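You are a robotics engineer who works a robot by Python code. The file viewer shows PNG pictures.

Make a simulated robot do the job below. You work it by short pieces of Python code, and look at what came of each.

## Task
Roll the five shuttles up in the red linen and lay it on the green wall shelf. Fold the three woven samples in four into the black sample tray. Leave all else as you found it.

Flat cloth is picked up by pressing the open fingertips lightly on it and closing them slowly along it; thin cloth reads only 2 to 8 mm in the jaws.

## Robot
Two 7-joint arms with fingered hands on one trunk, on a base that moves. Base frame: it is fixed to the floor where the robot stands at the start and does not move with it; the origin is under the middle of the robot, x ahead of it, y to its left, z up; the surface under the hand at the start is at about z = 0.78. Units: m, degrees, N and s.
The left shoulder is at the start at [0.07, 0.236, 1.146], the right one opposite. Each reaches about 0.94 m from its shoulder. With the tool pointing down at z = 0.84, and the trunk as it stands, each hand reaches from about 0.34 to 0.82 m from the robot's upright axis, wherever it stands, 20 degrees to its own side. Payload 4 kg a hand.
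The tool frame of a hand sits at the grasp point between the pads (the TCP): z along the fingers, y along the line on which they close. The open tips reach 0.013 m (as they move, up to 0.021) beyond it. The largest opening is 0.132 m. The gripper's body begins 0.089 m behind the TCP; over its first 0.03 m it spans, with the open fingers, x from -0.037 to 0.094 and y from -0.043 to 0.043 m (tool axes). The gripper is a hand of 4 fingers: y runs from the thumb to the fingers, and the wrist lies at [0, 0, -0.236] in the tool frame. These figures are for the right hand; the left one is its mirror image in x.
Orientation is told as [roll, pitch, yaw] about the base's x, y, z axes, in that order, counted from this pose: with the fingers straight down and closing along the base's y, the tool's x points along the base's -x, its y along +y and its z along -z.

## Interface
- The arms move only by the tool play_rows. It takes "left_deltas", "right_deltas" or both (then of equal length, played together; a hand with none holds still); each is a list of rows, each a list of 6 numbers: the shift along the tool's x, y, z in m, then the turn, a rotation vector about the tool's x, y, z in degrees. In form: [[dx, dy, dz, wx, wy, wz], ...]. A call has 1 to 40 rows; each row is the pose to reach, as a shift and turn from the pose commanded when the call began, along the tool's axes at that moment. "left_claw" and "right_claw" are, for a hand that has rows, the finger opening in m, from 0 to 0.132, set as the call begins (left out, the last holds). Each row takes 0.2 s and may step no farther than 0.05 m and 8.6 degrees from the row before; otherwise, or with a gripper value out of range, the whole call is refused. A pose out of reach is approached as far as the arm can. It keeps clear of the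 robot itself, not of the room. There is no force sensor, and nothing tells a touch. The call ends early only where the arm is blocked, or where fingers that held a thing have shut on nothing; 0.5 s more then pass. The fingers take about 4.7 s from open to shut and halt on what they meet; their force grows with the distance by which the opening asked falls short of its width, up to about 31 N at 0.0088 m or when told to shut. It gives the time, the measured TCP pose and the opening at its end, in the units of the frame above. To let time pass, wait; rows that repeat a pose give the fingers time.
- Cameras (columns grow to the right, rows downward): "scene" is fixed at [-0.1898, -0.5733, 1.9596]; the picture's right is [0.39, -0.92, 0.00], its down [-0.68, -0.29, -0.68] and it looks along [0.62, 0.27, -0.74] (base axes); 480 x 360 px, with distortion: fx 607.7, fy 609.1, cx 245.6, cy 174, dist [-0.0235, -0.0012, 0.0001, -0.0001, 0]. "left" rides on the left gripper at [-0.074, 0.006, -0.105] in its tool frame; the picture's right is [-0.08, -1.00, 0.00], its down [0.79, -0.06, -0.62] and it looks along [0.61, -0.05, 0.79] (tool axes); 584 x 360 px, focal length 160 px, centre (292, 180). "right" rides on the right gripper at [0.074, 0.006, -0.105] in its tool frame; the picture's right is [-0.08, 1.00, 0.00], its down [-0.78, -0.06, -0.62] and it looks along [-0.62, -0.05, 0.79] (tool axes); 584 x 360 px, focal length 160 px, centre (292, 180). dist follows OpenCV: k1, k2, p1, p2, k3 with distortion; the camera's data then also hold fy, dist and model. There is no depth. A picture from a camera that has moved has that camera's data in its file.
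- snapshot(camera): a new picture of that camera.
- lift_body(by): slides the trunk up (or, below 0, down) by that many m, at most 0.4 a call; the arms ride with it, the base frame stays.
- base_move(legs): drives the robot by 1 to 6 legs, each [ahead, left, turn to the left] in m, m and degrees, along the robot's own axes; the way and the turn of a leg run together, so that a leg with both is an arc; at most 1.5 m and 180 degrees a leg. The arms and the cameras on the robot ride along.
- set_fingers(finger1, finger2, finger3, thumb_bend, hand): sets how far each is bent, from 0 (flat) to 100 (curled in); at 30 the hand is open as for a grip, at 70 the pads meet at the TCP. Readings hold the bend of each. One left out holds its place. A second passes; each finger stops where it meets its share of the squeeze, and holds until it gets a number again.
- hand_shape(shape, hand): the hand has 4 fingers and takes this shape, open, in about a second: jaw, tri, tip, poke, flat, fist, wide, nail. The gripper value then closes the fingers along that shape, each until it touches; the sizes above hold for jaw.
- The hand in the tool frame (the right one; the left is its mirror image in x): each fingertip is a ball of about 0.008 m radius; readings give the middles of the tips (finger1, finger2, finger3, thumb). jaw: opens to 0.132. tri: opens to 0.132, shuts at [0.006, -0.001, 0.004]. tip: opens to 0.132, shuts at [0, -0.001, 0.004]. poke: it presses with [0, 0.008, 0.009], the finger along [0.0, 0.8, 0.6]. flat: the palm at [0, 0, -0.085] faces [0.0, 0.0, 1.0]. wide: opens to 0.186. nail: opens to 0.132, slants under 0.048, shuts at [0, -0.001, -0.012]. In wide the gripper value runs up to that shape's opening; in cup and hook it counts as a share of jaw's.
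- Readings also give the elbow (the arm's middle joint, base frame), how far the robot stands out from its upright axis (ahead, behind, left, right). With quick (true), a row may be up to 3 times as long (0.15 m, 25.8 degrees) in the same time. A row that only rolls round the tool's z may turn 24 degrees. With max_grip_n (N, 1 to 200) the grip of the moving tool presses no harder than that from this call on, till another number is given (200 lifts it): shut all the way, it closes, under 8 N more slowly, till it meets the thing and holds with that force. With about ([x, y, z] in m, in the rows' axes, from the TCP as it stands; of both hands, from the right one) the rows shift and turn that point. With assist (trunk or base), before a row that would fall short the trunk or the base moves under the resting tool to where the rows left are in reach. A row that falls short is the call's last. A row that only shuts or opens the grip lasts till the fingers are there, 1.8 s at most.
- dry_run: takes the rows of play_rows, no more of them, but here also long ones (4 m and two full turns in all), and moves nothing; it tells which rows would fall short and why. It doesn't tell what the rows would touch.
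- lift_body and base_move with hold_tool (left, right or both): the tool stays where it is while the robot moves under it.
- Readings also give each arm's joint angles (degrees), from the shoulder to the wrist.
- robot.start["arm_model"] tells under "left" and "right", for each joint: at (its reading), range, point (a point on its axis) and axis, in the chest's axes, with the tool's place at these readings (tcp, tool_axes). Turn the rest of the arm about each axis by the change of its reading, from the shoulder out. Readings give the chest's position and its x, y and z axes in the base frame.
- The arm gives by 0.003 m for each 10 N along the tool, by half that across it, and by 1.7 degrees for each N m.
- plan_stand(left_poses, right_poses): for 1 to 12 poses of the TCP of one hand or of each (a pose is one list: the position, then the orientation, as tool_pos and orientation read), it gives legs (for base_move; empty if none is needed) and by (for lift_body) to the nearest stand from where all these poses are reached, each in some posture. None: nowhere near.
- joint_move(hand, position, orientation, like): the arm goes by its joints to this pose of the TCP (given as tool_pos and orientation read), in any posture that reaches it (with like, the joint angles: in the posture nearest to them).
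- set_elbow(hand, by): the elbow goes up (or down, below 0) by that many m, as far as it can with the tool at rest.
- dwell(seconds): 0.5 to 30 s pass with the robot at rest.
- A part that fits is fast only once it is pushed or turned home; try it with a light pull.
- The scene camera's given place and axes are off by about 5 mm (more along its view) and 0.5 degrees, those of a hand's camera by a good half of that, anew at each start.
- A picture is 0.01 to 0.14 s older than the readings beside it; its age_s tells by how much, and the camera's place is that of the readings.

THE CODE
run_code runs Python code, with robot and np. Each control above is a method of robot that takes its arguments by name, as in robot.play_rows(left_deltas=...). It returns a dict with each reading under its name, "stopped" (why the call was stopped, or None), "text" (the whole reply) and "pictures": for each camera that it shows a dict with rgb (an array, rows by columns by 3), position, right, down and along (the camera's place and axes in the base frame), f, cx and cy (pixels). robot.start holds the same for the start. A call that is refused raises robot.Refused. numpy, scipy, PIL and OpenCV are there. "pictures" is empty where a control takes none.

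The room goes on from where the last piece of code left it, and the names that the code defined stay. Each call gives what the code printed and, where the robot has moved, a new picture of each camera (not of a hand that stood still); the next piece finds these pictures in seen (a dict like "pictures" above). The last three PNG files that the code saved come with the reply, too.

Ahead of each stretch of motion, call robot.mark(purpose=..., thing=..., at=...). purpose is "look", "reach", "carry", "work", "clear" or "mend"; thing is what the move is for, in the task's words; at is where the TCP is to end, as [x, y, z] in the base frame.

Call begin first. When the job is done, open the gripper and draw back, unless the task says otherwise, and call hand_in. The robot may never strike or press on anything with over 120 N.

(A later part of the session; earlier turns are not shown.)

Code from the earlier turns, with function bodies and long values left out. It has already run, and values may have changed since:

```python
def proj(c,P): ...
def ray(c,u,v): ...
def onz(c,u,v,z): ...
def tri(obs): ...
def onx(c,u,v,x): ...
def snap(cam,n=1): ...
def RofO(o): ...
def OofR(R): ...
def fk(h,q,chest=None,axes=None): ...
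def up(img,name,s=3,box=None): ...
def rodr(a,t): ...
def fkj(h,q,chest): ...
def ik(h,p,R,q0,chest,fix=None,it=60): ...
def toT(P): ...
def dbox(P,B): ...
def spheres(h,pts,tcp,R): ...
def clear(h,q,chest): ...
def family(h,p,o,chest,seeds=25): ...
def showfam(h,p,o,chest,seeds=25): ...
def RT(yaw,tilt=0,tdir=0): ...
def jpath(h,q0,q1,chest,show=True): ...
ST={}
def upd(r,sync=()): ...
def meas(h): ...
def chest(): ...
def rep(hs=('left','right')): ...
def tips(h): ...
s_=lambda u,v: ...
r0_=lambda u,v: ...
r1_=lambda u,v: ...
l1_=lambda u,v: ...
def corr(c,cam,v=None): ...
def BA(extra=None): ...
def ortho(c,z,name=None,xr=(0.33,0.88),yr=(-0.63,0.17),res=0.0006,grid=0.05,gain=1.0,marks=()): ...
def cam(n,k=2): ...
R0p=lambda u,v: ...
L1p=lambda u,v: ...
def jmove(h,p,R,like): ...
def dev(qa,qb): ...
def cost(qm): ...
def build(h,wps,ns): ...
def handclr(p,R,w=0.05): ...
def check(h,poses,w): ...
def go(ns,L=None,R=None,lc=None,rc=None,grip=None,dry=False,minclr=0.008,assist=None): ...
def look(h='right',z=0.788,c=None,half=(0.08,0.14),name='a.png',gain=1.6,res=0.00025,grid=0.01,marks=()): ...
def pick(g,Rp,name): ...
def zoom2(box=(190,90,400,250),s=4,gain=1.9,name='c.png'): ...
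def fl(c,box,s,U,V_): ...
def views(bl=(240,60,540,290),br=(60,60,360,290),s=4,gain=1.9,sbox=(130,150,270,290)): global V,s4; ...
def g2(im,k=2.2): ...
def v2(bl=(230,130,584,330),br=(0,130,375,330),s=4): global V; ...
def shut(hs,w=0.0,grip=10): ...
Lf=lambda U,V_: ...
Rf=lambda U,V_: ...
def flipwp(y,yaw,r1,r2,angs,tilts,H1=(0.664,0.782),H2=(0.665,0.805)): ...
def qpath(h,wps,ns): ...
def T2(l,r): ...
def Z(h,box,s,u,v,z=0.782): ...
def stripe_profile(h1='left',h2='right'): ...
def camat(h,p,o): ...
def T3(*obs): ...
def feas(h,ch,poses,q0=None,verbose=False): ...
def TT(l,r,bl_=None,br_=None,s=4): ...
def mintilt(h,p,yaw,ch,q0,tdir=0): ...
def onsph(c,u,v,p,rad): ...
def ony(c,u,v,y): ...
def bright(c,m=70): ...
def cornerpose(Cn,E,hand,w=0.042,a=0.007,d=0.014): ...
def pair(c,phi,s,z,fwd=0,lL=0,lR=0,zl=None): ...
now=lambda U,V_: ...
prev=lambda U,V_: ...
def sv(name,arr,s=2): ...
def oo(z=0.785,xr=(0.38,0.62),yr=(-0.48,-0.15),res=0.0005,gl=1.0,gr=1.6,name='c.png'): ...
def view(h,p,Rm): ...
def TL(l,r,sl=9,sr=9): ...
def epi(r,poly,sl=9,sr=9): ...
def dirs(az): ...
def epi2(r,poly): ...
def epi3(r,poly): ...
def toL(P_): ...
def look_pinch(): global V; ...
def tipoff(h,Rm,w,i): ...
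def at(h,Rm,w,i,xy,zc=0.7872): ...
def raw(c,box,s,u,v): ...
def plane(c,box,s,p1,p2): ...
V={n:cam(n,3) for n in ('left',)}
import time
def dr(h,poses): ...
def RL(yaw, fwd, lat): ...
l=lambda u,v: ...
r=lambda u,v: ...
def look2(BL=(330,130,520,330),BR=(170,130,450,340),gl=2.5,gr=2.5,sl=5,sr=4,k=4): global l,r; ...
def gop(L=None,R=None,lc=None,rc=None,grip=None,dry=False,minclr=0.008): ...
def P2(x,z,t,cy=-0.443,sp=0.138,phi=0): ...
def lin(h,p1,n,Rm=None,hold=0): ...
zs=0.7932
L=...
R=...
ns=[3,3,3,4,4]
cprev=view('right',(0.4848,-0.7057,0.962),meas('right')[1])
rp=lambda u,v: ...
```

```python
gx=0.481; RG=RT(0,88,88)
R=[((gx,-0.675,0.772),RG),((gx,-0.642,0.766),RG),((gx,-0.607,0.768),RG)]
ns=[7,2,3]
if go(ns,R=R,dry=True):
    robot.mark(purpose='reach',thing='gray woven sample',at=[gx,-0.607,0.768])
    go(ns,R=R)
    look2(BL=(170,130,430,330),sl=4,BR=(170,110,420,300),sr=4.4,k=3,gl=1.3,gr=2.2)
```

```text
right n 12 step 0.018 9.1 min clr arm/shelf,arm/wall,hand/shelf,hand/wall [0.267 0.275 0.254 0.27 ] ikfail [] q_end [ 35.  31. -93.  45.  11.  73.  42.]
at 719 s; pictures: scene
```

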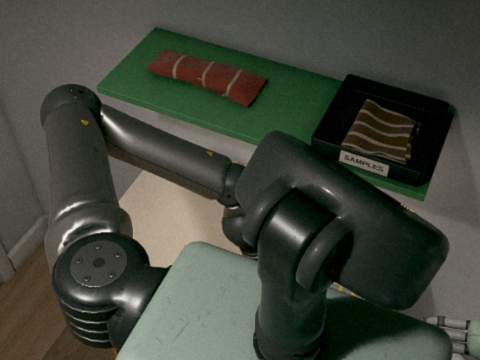

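```python
robot.mark(purpose='reach',thing='gray woven sample',at=[gx,-0.607,0.768])
go([8,2,3],R=R)
look2(BL=(170,130,430,330),sl=4,BR=(170,110,420,300),sr=4.4,k=3,gl=1.3,gr=2.2)
```

```text
right n 13 step 0.018 7.8 min clr arm/shelf,arm/wall,hand/shelf,hand/wall [0.266 0.275 0.253 0.27 ] ikfail [] q_end [ 35.  31. -93.  45.  11.  73.  42.]
right p [ 0.4801 -0.6069  0.7671] o [87.8, -2.0, -1.9] err [-0.9  0.1 -0.9] [-0.2  0.   0. ] w 0.0655 q [ 35  31 -92  45   6  73  38] clr [0.329 0.282]
t 722.2 base [0.0187, -0.5099, -0.2] chest [0.0245, -0.5077, 1.3274]
at 722 s; pictures: scene, right, a.png, b.png
```

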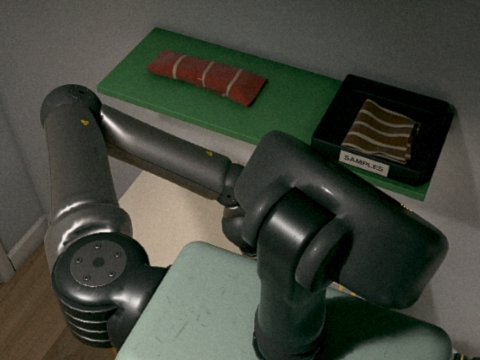

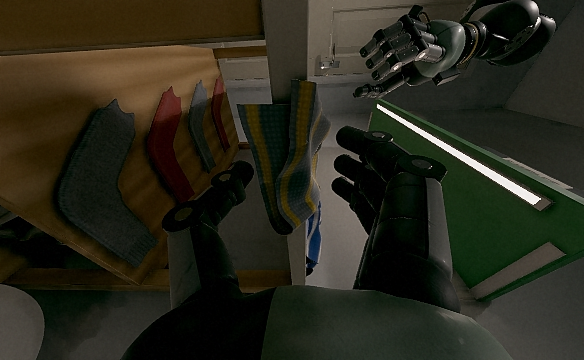

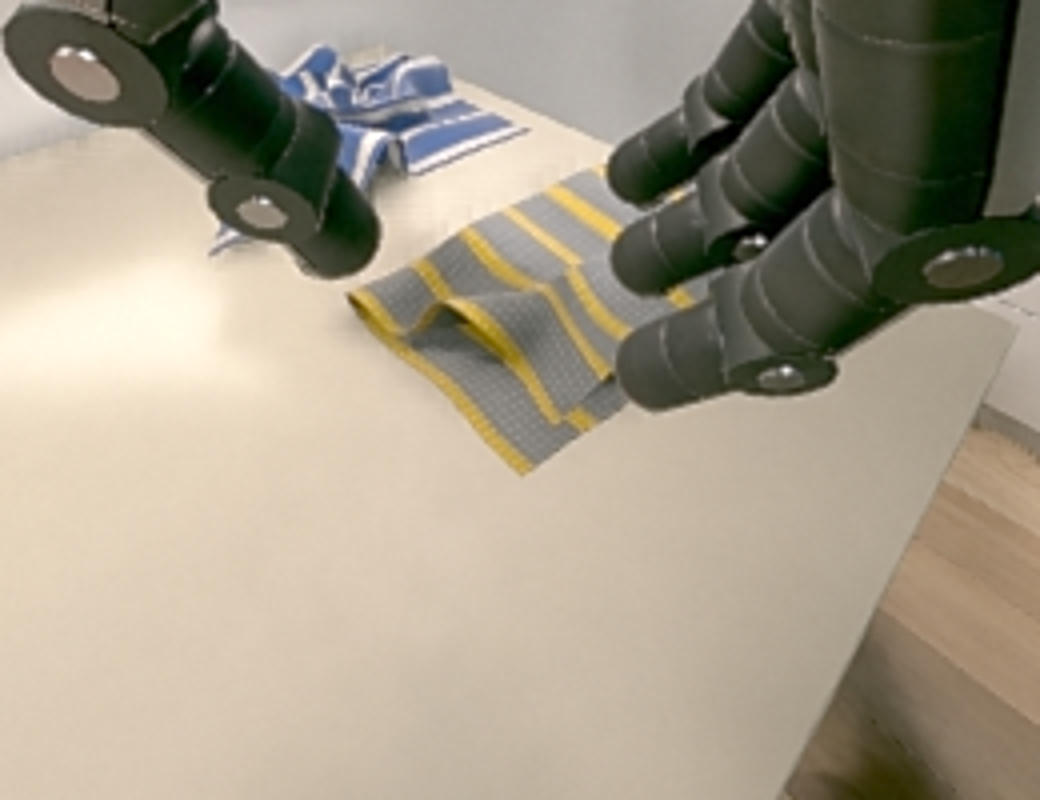

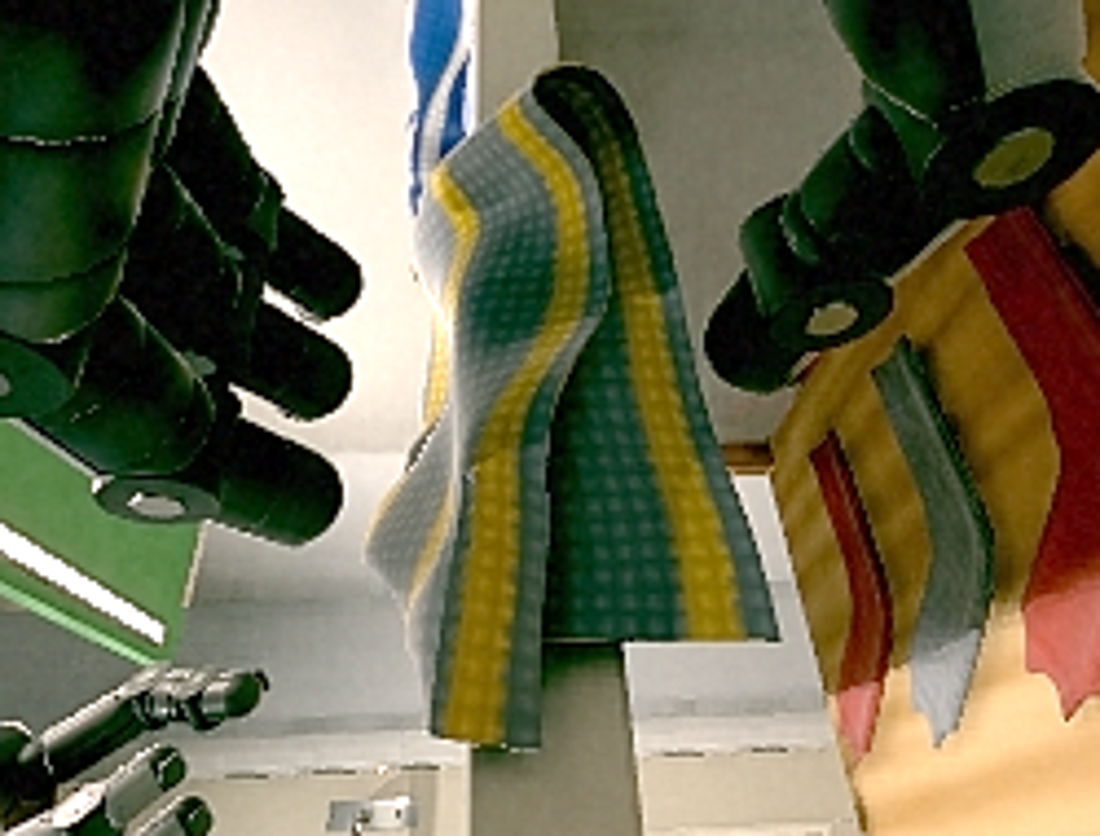

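```python
cp2=view('right',(0.4849,-0.7052,0.8281),RofO([47.7,-16.8,10.1]))
def curve_tri(c1,pts1,c2,poly2):
    poly=np.array(poly2,float); seg=np.vstack([np.linspace(poly[i],poly[i+1],40) for i in range(len(poly)-1)])
    for u,v in pts1:
        d=ray(c1,u,v); ts=np.linspace(0.04,0.4,1400); P=c1['position']+ts[:,None]*d
        uv=proj(c2,P); D=np.linalg.norm(uv[:,None]-seg[None],axis=2).min(1); i=D.argmin(); print(P[i].round(4),round(D[i],2))
f2=lambda u,v: fl(cp2,(150,170,400,340),4.4,u,v)[1:]
print('top'); curve_tri(V['right'],[r(*p)[1:] for p in [(540,745),(548,520),(552,420),(605,310),(600,190),(535,85)]],cp2,[f2(*p) for p in [(472,548),(505,490),(530,425),(562,375),(600,325),(628,275),(650,225),(655,198),(675,188)]])
print('low'); curve_tri(V['right'],[r(*p)[1:] for p in [(778,638),(715,430),(680,300),(640,150)]],cp2,[f2(*p) for p in [(595,545),(612,460),(628,375),(655,300),(675,240),(682,195)]])
```

```text
top
[ 0.4184 -0.6014  0.7664] 2.24
[ 0.4468 -0.6075  0.7641] 0.05
[ 0.4612 -0.6126  0.7629] 0.05
[ 0.4861 -0.61    0.7514] 0.06
[ 0.5101 -0.6185  0.7507] 0.04
[ 0.5154 -0.6386  0.764 ] 0.07
low
[ 0.4292 -0.6064  0.7329] 1.68
[ 0.4601 -0.6102  0.7361] 0.04
[ 0.4849 -0.6139  0.7382] 0.03
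[ 0.5133 -0.6257  0.7433] 0.02
at 722 s; pictures: none, as the robot has not moved
```

```python
gx=0.486
robot.mark(purpose='reach',thing='gray woven sample',at=[gx,-0.62,0.787])
go([2,2,2,3],R=[((0.484,-0.6075,0.773),RG),((gx,-0.613,0.778),RG),((gx,-0.617,0.784),RG),((gx,-0.6195,0.788),RG)],rc=0.02)
look2(BL=(170,130,430,330),sl=4,BR=(170,110,420,300),sr=4.4,k=2,gl=1.3,gr=2.2)
```

```text
right n 9 step 0.004 0.0 min clr arm/shelf,arm/wall,hand/shelf,hand/wall [0.316 0.277 0.292 0.285] ikfail [] q_end [ 36.  35. -92.  50.   6.  72.  39.]
right p [ 0.4854 -0.6193  0.787 ] o [87.8, -2.0, -1.9] err [-0.6  0.2 -1. ] [-0.2  0.   0. ] w 0.02 q [ 36  35 -92  51   6  72  38] clr [0.313 0.277]
t 724.3 base [0.0187, -0.5099, -0.2] chest [0.0245, -0.5078, 1.3274]
at 724 s; pictures: scene, right, a.png, b.png
```

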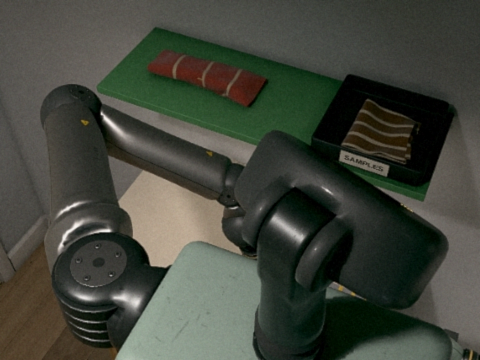

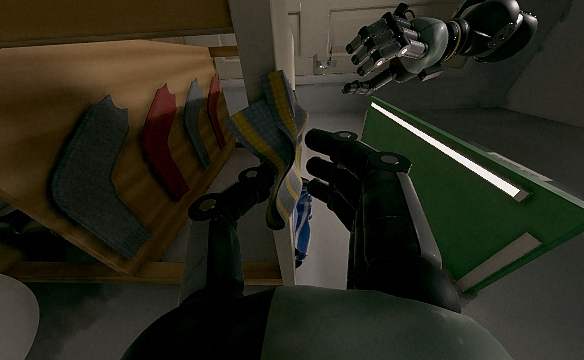

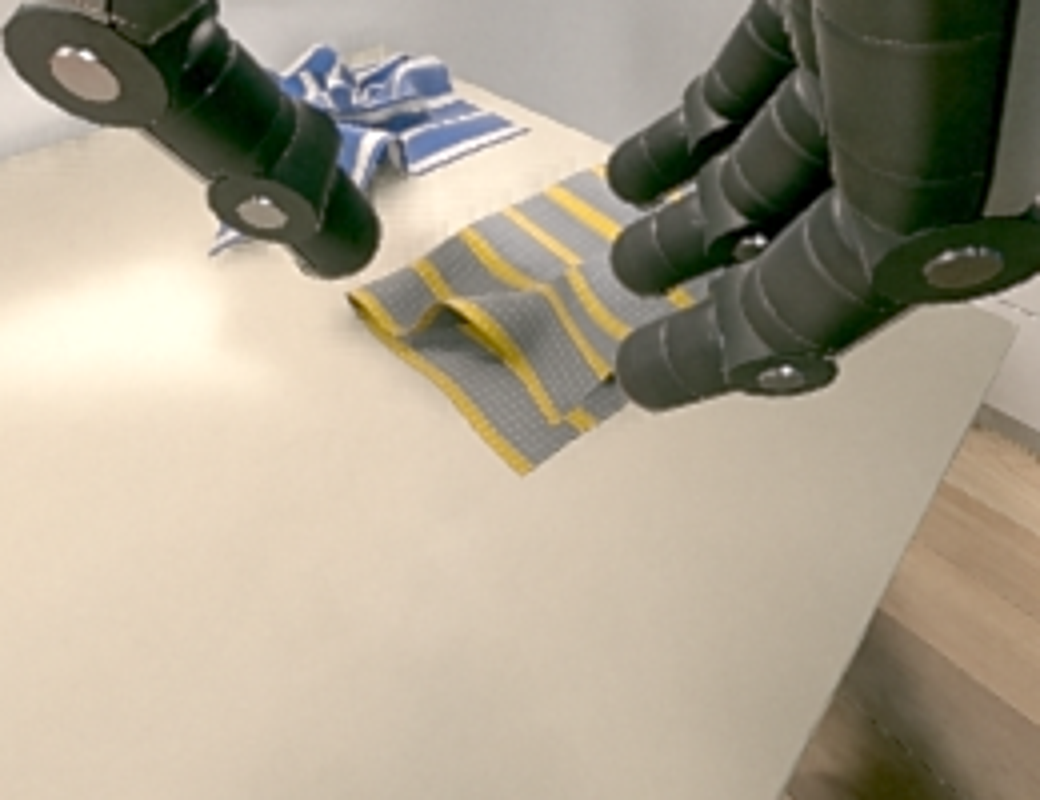

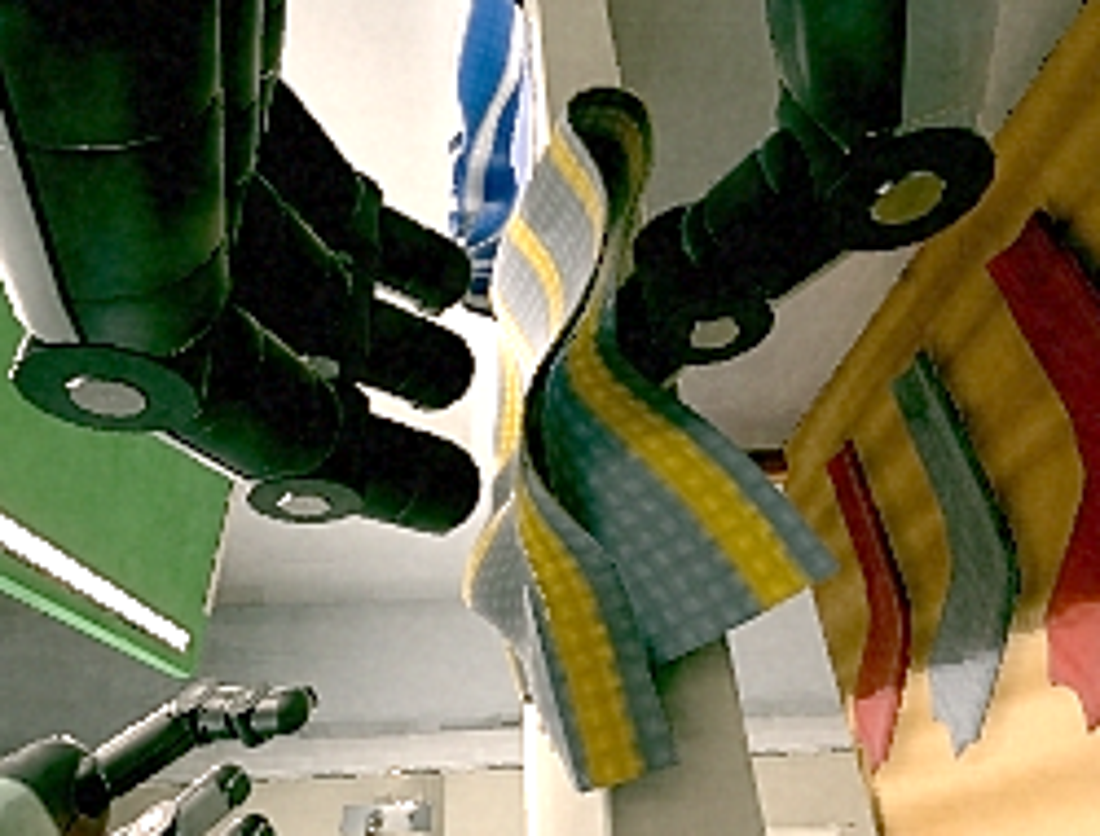

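```python
upd(robot.set_fingers(finger1=68,finger2=82,finger3=68,thumb_bend=76,hand='right')); print(ST['right_fingertips'])
robot.mark(purpose='carry',thing='gray woven sample',at=[0.48,-0.55,0.945])
R=[((0.486,-0.612,0.81),RT(0,84,88)),((0.485,-0.595,0.86),RT(0,70,88)),((0.483,-0.545,0.945),RT(0,46,86))]
L=[None,((0.45,-0.34,0.90),RT(132,20,-45)),((0.45,-0.29,0.92),RT(135,28,-45))]
go([2,3,4],R=R,L=L)
look2(BL=(170,110,480,330),sl=3.5,BR=(130,110,420,360),sr=3.6,k=2,gl=1.3,gr=1.8)
```

```text
[[0.0225, 0.0118, 0.0048], [0.0002, 0.0116, 0.0012], [-0.0235, 0.0123, 0.0053], [0.0, -0.0056, 0.0014]]
  left n 9 step 0.018 2.9 min clr arm/shelf,arm/wall,hand/shelf,hand/wall [0.131 0.342 0.153 0.312] ikfail [] q_end [  89.   72. -119.  131.  -37.  -22.   -0.]
  right n 9 step 0.033 7.9 min clr arm/shelf,arm/wall,hand/shelf,hand/wall [0.085 0.277 0.101 0.285] ikfail [] q_end [  76.   51. -102.  113.  -31.    6.   56.]
left p [ 0.4499 -0.2902  0.9195] o [0.1, 28.0, 134.9] err [-0.1 -0.2 -0.5] [-0.1  0.1 -0.1] w 0.0463 q [  88   72 -118  131  -37  -22   -1] clr [0.152 0.358]
right p [ 0.4825 -0.5445  0.9448] o [46.0, -3.0, -1.1] err [-0.5  0.5 -0.2] [ 0.1 -0.1  0.1] w 0.0141 q [  78   51 -105  113  -29    6   56] clr [0.083 0.286]
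t 728.4 base [0.0187, -0.5099, -0.2] chest [0.0245, -0.507, 1.3258]
at 728 s; pictures: scene, right, left, a.png, b.png
```

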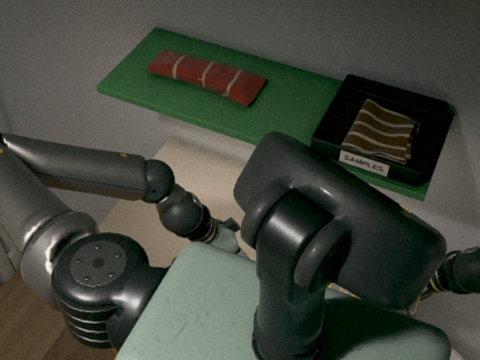

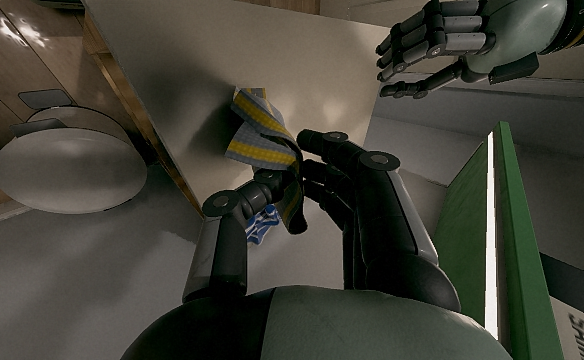

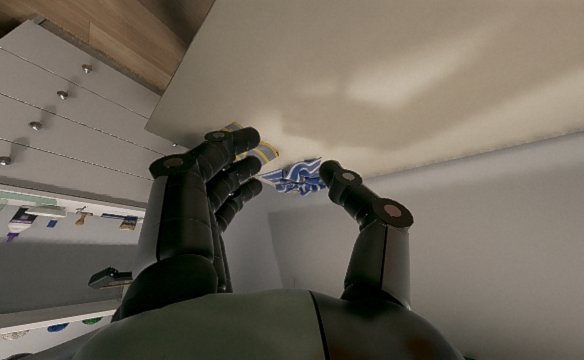

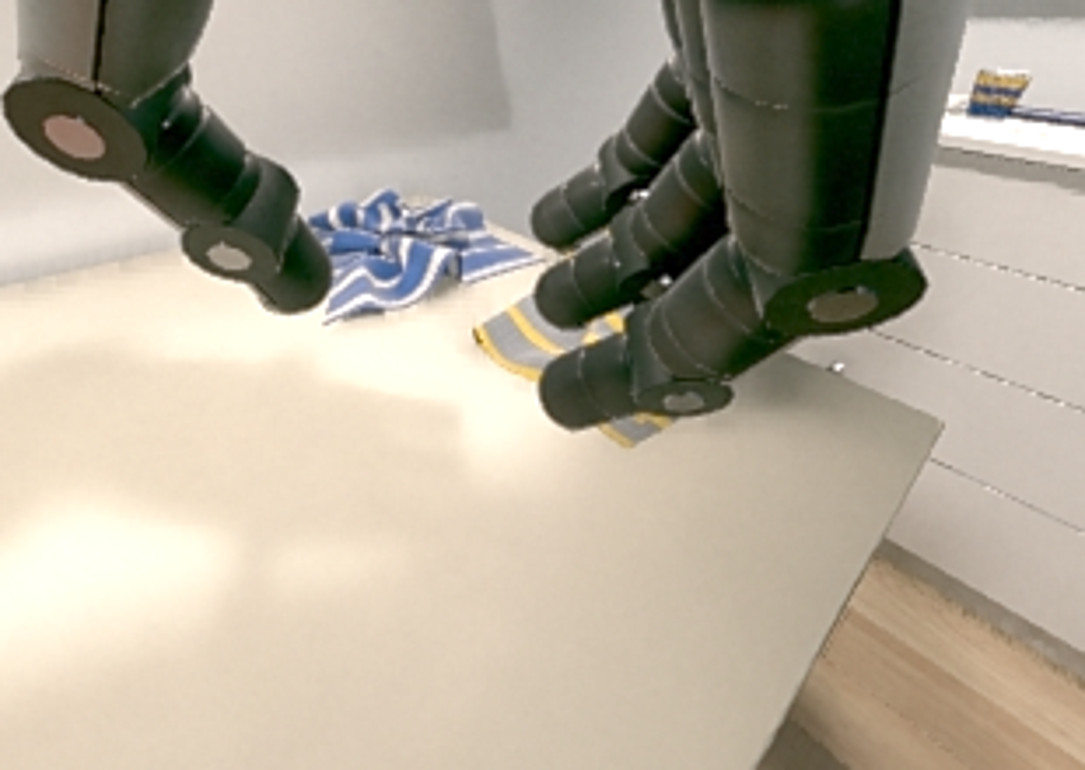

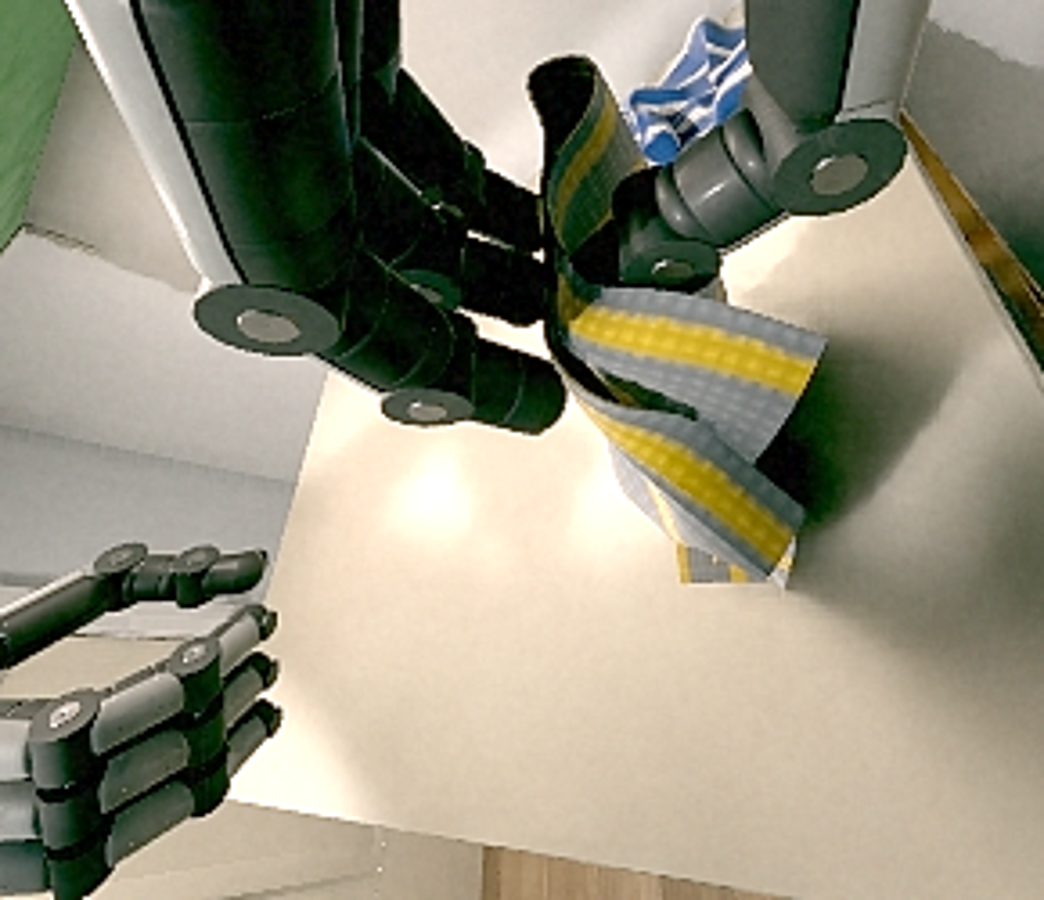

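```python
A=[((0.485,-0.525,1.03),RL(0,2,32)),((0.495,-0.515,1.15),RL(0,5,24)),((0.505,-0.52,1.28),RL(0,10,22)),((0.53,-0.54,1.41),RL(0,14,22)),((0.61,-0.60,1.42),RL(0,9,20)),((0.688,-0.642,1.40),RL(0,5,18)),((0.688,-0.642,1.368),RL(0,5,18)),((0.688,-0.555,1.348),RL(0,5,18)),((0.688,-0.475,1.283),RL(0,5,19)),((0.688,-0.41,1.262),RL(0,6,22)),((0.686,-0.46,1.212),RL(0,5,22)),((0.685,-0.521,1.18),RL(0,5,11))]
print(dr('right',A)); print(*feas('right',chest(),A),sep='\n')
```

```text
right hand would fall short: row 6 (row 6: joint 3 at its end (1 is at the shoulder); short by 0.019 m and 1.0 degrees; another posture of the arm reaches the last pose; with assist the robot looks for a place from which the rows are in reach)
right fingertips at the last pose, as now bent (base frame): [[0.661, -0.508, 1.175], [0.684, -0.507, 1.181], [0.707, -0.508, 1.179], [0.684, -0.525, 1.177]]
ok 0.043 q4 117 q6 4
ok 0.059 q4 116 q6 14
ok 0.154 q4 110 q6 25
ok 0.269 q4 91 q6 36
ok 0.276 q4 64 q6 55
NO 0.261 q4 52 q6 78
ok 0.235 q4 44 q6 78
ok 0.203 q4 40 q6 72
ok 0.138 q4 39 q6 52
ok 0.115 q4 37 q6 46
ok 0.065 q4 51 q6 31
ok 0.038 q4 53 q6 28
at 728 s; pictures: scene
```

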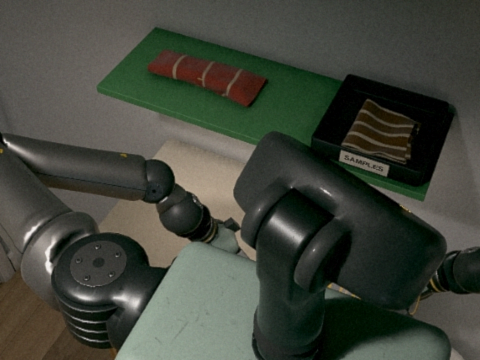

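```python
A=[((0.50,-0.57,1.02),RL(0,3,38)),((0.56,-0.665,1.08),RL(0,5,32)),((0.64,-0.69,1.20),RL(0,6,28)),((0.685,-0.675,1.32),RL(0,6,26)),((0.688,-0.642,1.368),RL(0,6,25)),((0.688,-0.60,1.362),RL(0,6,24)),((0.688,-0.555,1.348),RL(0,6,23)),((0.688,-0.52,1.318),RL(0,6,22)),((0.688,-0.475,1.29),RL(0,6,22)),((0.688,-0.41,1.272),RL(0,6,23)),((0.686,-0.46,1.222),RL(0,5,22)),((0.685,-0.521,1.183),RL(0,5,11))]
print(dr('right',A)); print(*feas('right',chest(),A),sep='\n')
print(go([3,4,5,4,3],R=A[:5],dry=True))
```

```text
every row is in reach
right fingertips at the last pose, as now bent (base frame): [[0.661, -0.508, 1.178], [0.684, -0.507, 1.184], [0.707, -0.508, 1.182], [0.684, -0.525, 1.18]]
ok 0.039 q4 116 q6 9
ok 0.069 q4 107 q6 20
ok 0.125 q4 83 q6 33
ok 0.204 q4 51 q6 53
ok 0.234 q4 40 q6 72
ok 0.218 q4 38 q6 67
ok 0.200 q4 38 q6 60
ok 0.171 q4 40 q6 49
ok 0.143 q4 41 q6 44
ok 0.124 q4 33 q6 46
ok 0.075 q4 47 q6 29
ok 0.041 q4 51 q6 26
  right n 19 step 0.036 3.4 min clr arm/shelf,arm/wall,hand/shelf,hand/wall [0.032 0.082 0.018 0.082] ikfail [] q_end [ 132.    8. -135.   40.  -81.   74.   32.]
True
at 728 s; pictures: scene
```

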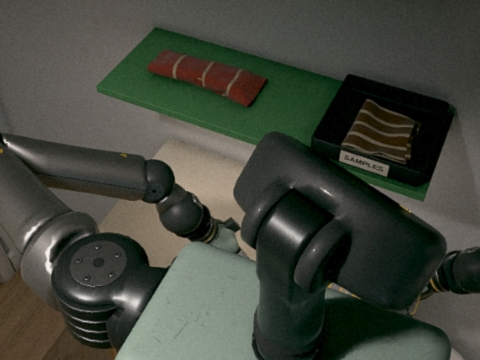

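```python
A=[((0.495,-0.575,1.02),RL(0,3,38)),((0.55,-0.68,1.075),RL(0,5,32)),((0.64,-0.705,1.20),RL(0,6,28)),((0.685,-0.685,1.32),RL(0,6,26)),((0.69,-0.665,1.365),RL(0,6,25))]
robot.mark(purpose='carry',thing='gray woven sample',at=[0.69,-0.665,1.365])
go([3,4,5,4,3],R=A)
time.sleep(1.0)
V['scene']=cam('scene',3); V['right']=cam('right',3); V['left']=cam('left',3)
up(g2(V['scene']['rgb'],2.0),'a.png',4,(280,0,480,230))
up(g2(V['right']['rgb'],2.5)[::-1,::-1],'b.png',4,(170,100,420,340))
up(g2(V['left']['rgb'],1.5)[::-1,::-1],'c.png',2)
```

```text
right n 19 step 0.037 3.4 min clr arm/shelf,arm/wall,hand/shelf,hand/wall [0.042 0.079 0.03  0.079] ikfail [] q_end [ 132.    9. -138.   40.  -80.   76.   30.]
right p [ 0.6891 -0.6646  1.3639] o [25.1, -6.0, -1.1] err [-0.9  0.4 -1.1] [ 0.  -0.2  0.2] w 0.0141 q [ 136   14 -135   50  -70   71   42] clr [0.242 0.084]
t 733.4 base [0.0187, -0.5099, -0.2] chest [0.0249, -0.5066, 1.325]
at 735 s; pictures: scene, right, a.png, b.png, c.png
```

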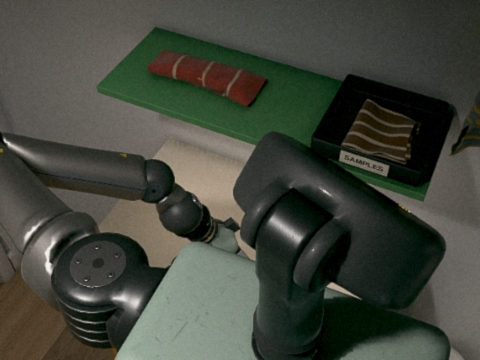

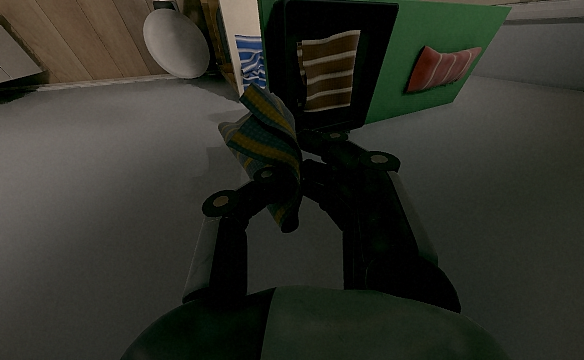

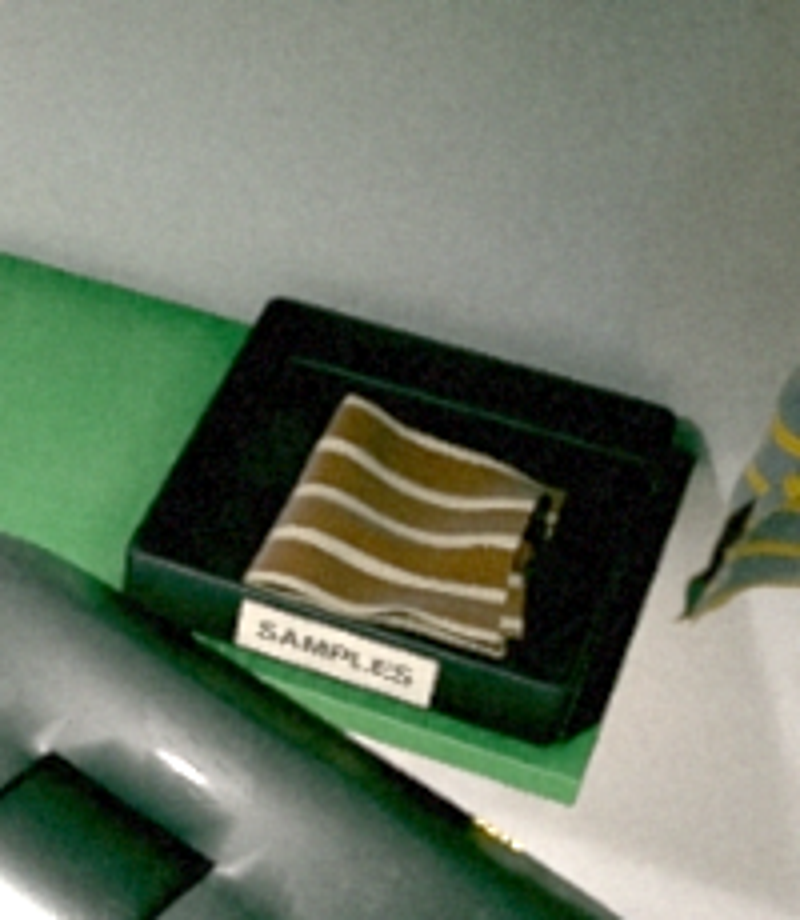

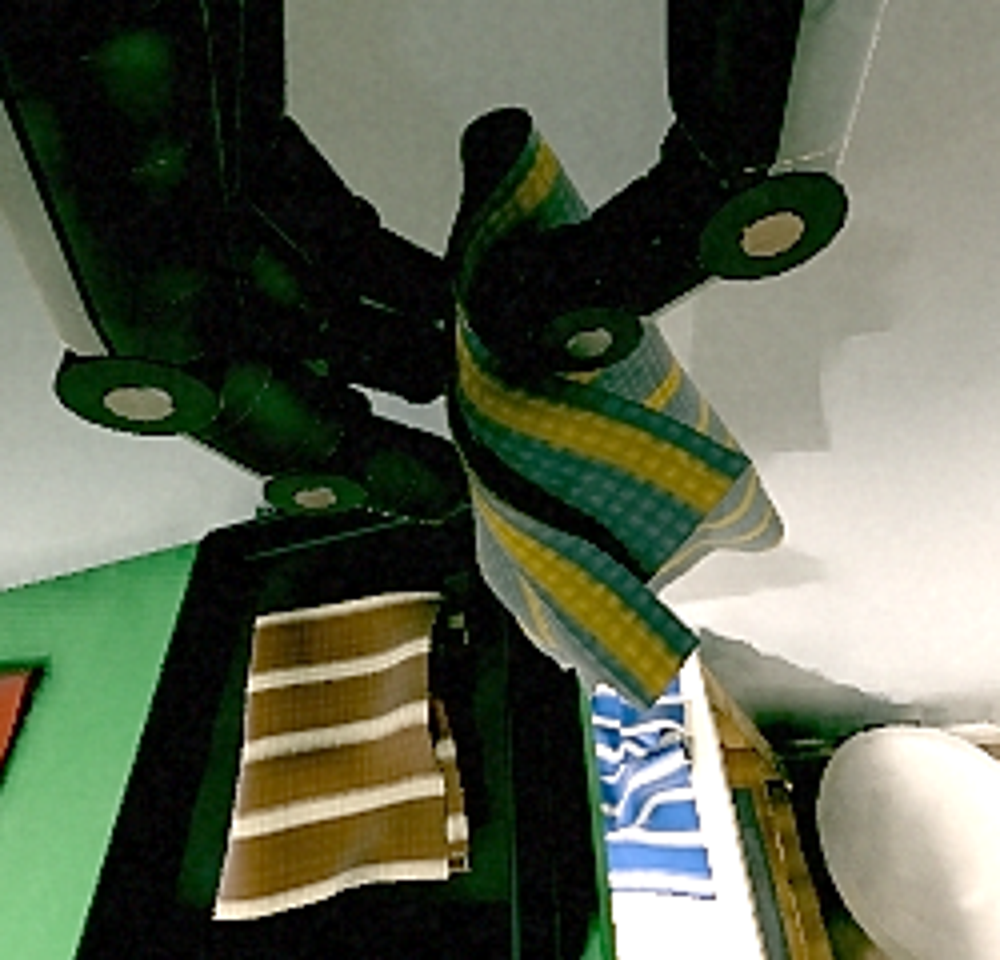

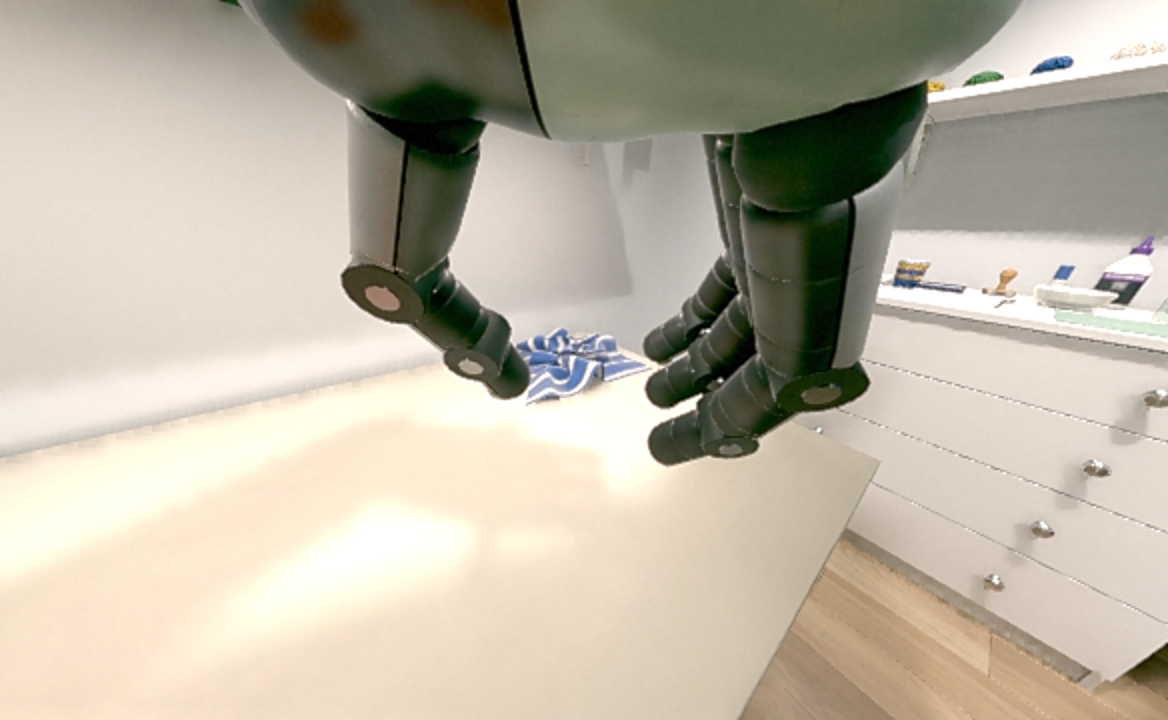

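```python
BS=(280,0,480,230); BRr=(170,100,420,340)
s_=lambda u,v: raw(V['scene'],BS,4,u,v); r=lambda u,v: fl(V['right'],BRr,4,u,v)
print('check brown corner',T3(s_(247,580),r(215,918)),T3(s_(350,397),r(255,618)))
print('tip',T3(s_(686,618),r(572,668)), T3(s_(750,505),r(572,668)))
for y in (-0.63,-0.65,-0.67): print(y,ony(*s_(686,618),y).round(3),ony(*s_(750,505),y).round(3),ony(*s_(798,375),y).round(3),ony(*s_(798,588),y).round(3))
for x in (0.64,0.70,0.74):
    d=ray(*r(785,535)); c=V['right']['position']; print(x,(c+d*(x-c[0])/d[0]).round(3))
```

```text
check brown corner (array([ 0.6173, -0.4263,  1.1565]), array([0.0019, 0.0019])) (array([ 0.7356, -0.4388,  1.1798]), array([0.0015, 0.0015]))
tip (array([ 0.6844, -0.6136,  1.1553]), array([0.0069, 0.0069])) (array([ 0.6664, -0.6307,  1.2384]), array([0.0036, 0.0036]))
-0.63 [ 0.893 -0.63   0.957] [ 0.707 -0.63   1.207] [ 0.71  -0.63   1.281] [ 0.368 -0.63   1.466]
-0.65 [ 1.291 -0.65   0.589] [ 1.036 -0.65   0.93 ] [ 1.04  -0.65   1.032] [ 0.574 -0.65   1.284]
-0.67 [ 1.688 -0.67   0.22 ] [ 1.366 -0.67   0.653] [ 1.371 -0.67   0.782] [ 0.779 -0.67   1.103]
0.64 [ 0.64  -0.706  1.365]
0.7 [ 0.7   -0.71   1.214]
0.74 [ 0.74  -0.712  1.114]
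at 735 s; pictures: none, as the robot has not moved
```

```python
R=[((0.69,-0.655,1.338),RL(0,6,24)),((0.69,-0.61,1.332),RL(0,6,23)),((0.69,-0.56,1.328),RL(0,6,22)),((0.69,-0.52,1.315),RL(0,6,22))]
robot.mark(purpose='work',thing='gray woven sample',at=[0.69,-0.52,1.315])
go([2,3,3,3],R=R,minclr=-1)
def look3(BS=(290,20,480,220),BRr=(170,110,450,340),ss=4.5,sr=3.8,k=3):
    global s_,r
    V['scene']=cam('scene',k); V['right']=cam('right',k)
    up(g2(V['scene']['rgb'],2.0),'a.png',ss,BS)
    up(g2(V['right']['rgb'],2.5)[::-1,::-1],'b.png',sr,BRr)
    cs,cr=V['scene'],V['right']
    s_=lambda u,v: raw(cs,BS,ss,u,v); r=lambda u,v: fl(cr,BRr,sr,u,v)
time.sleep(0.4); look3()
```

```text
right n 11 step 0.017 0.6 min clr arm/shelf,arm/wall,hand/shelf,hand/wall [0.168 0.079 0.104 0.079] ikfail [] q_end [ 128.    4. -120.   50.  -69.   57.   56.]
right p [ 0.6889 -0.5187  1.3143] o [22.2, -5.7, -0.8] err [-1.1  1.3 -0.7] [0.1 0.2 0.4] w 0.0141 q [ 128    5 -118   51  -70   55   55] clr [0.172 0.089]
t 737.8 base [0.0187, -0.5099, -0.2] chest [0.0249, -0.5055, 1.3248]
at 738 s; pictures: scene, right, a.png, b.png
```

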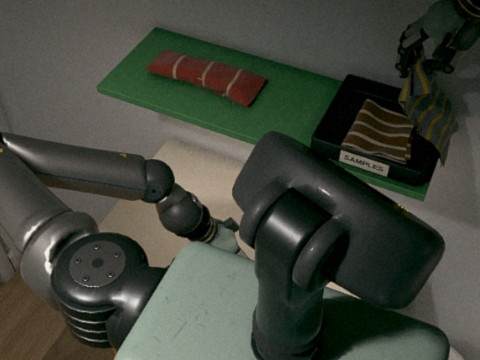

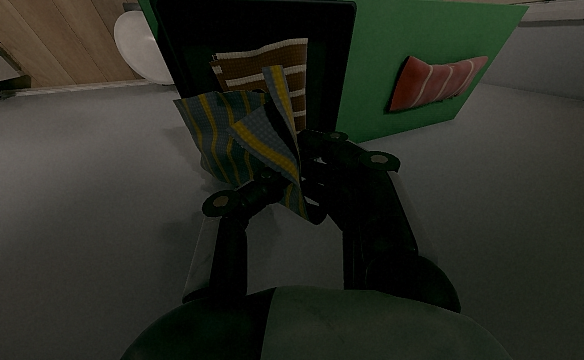

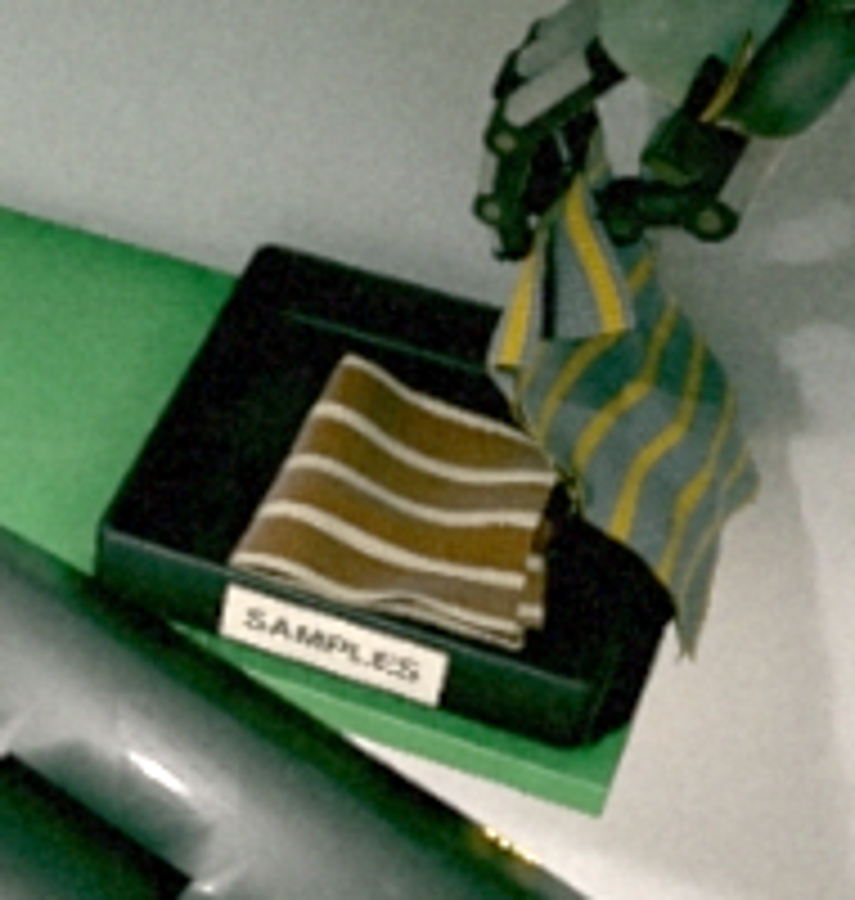

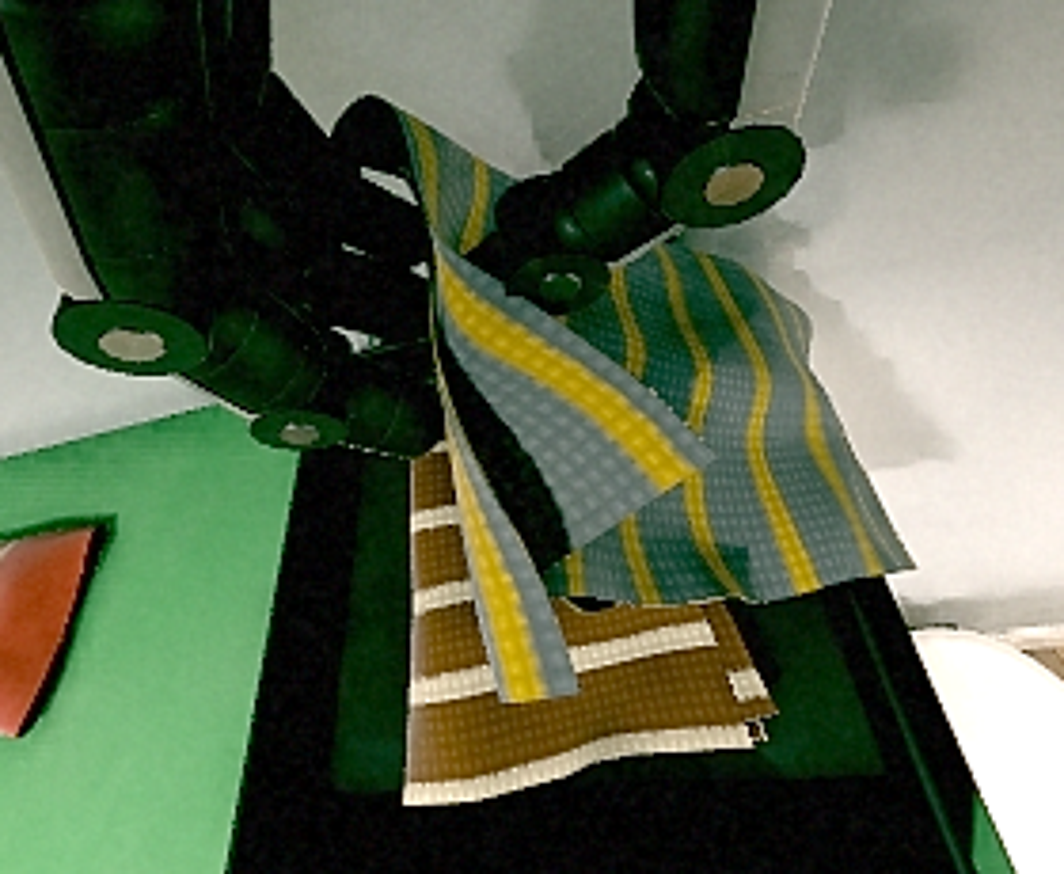

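```python
print('near',T3(s_(688,658),r(915,568)),'far',T3(s_(757,490),r(812,335)),'rim near',T3(s_(618,540),r(735,597)),T3(s_(665,585),r(805,592)))
print('held corners',T3(s_(635,328),r(716,462)),T3(s_(527,368),r(578,694)))
```

```text
near (array([ 0.6663, -0.6131,  1.1332]), array([0.002, 0.002])) far (array([ 0.7536, -0.618 ,  1.1549]), array([0.0005, 0.0005])) rim near (array([ 0.6526, -0.562 ,  1.1971]), array([0.0081, 0.0081])) (array([ 0.6566, -0.5836,  1.1755]), array([0.0094, 0.0094]))
held corners (array([ 0.6464, -0.5554,  1.3063]), array([0.0023, 0.0023])) (array([ 0.6219, -0.5237,  1.2933]), array([0.0033, 0.0033]))
at 738 s; pictures: none, as the robot has not moved
```

```python
R=[((0.676,-0.475,1.294),RL(0,6,22)),((0.668,-0.435,1.28),RL(0,6,23)),((0.667,-0.408,1.274),RL(0,6,23))]
robot.mark(purpose='work',thing='gray woven sample',at=[0.667,-0.408,1.274])
go([3,3,3],R=R,minclr=-1)
time.sleep(0.4); look3(BRr=(220,110,520,340),sr=3.6)
```

```text
right n 9 step 0.021 0.5 min clr arm/shelf,arm/wall,hand/shelf,hand/wall [0.126 0.088 0.063 0.087] ikfail [] q_end [ 122.   -2. -109.   52.  -67.   45.   67.]
right p [ 0.6656 -0.4074  1.2729] o [22.8, -5.8, -0.9] err [-1.4  0.6 -1.1] [-0.3  0.   0.3] w 0.0141 q [ 122   -2 -108   53  -68   44   66] clr [0.13  0.117]
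t 740.2 base [0.0187, -0.5099, -0.2] chest [0.0249, -0.5052, 1.3248]
at 740 s; pictures: scene, right, a.png, b.png
```

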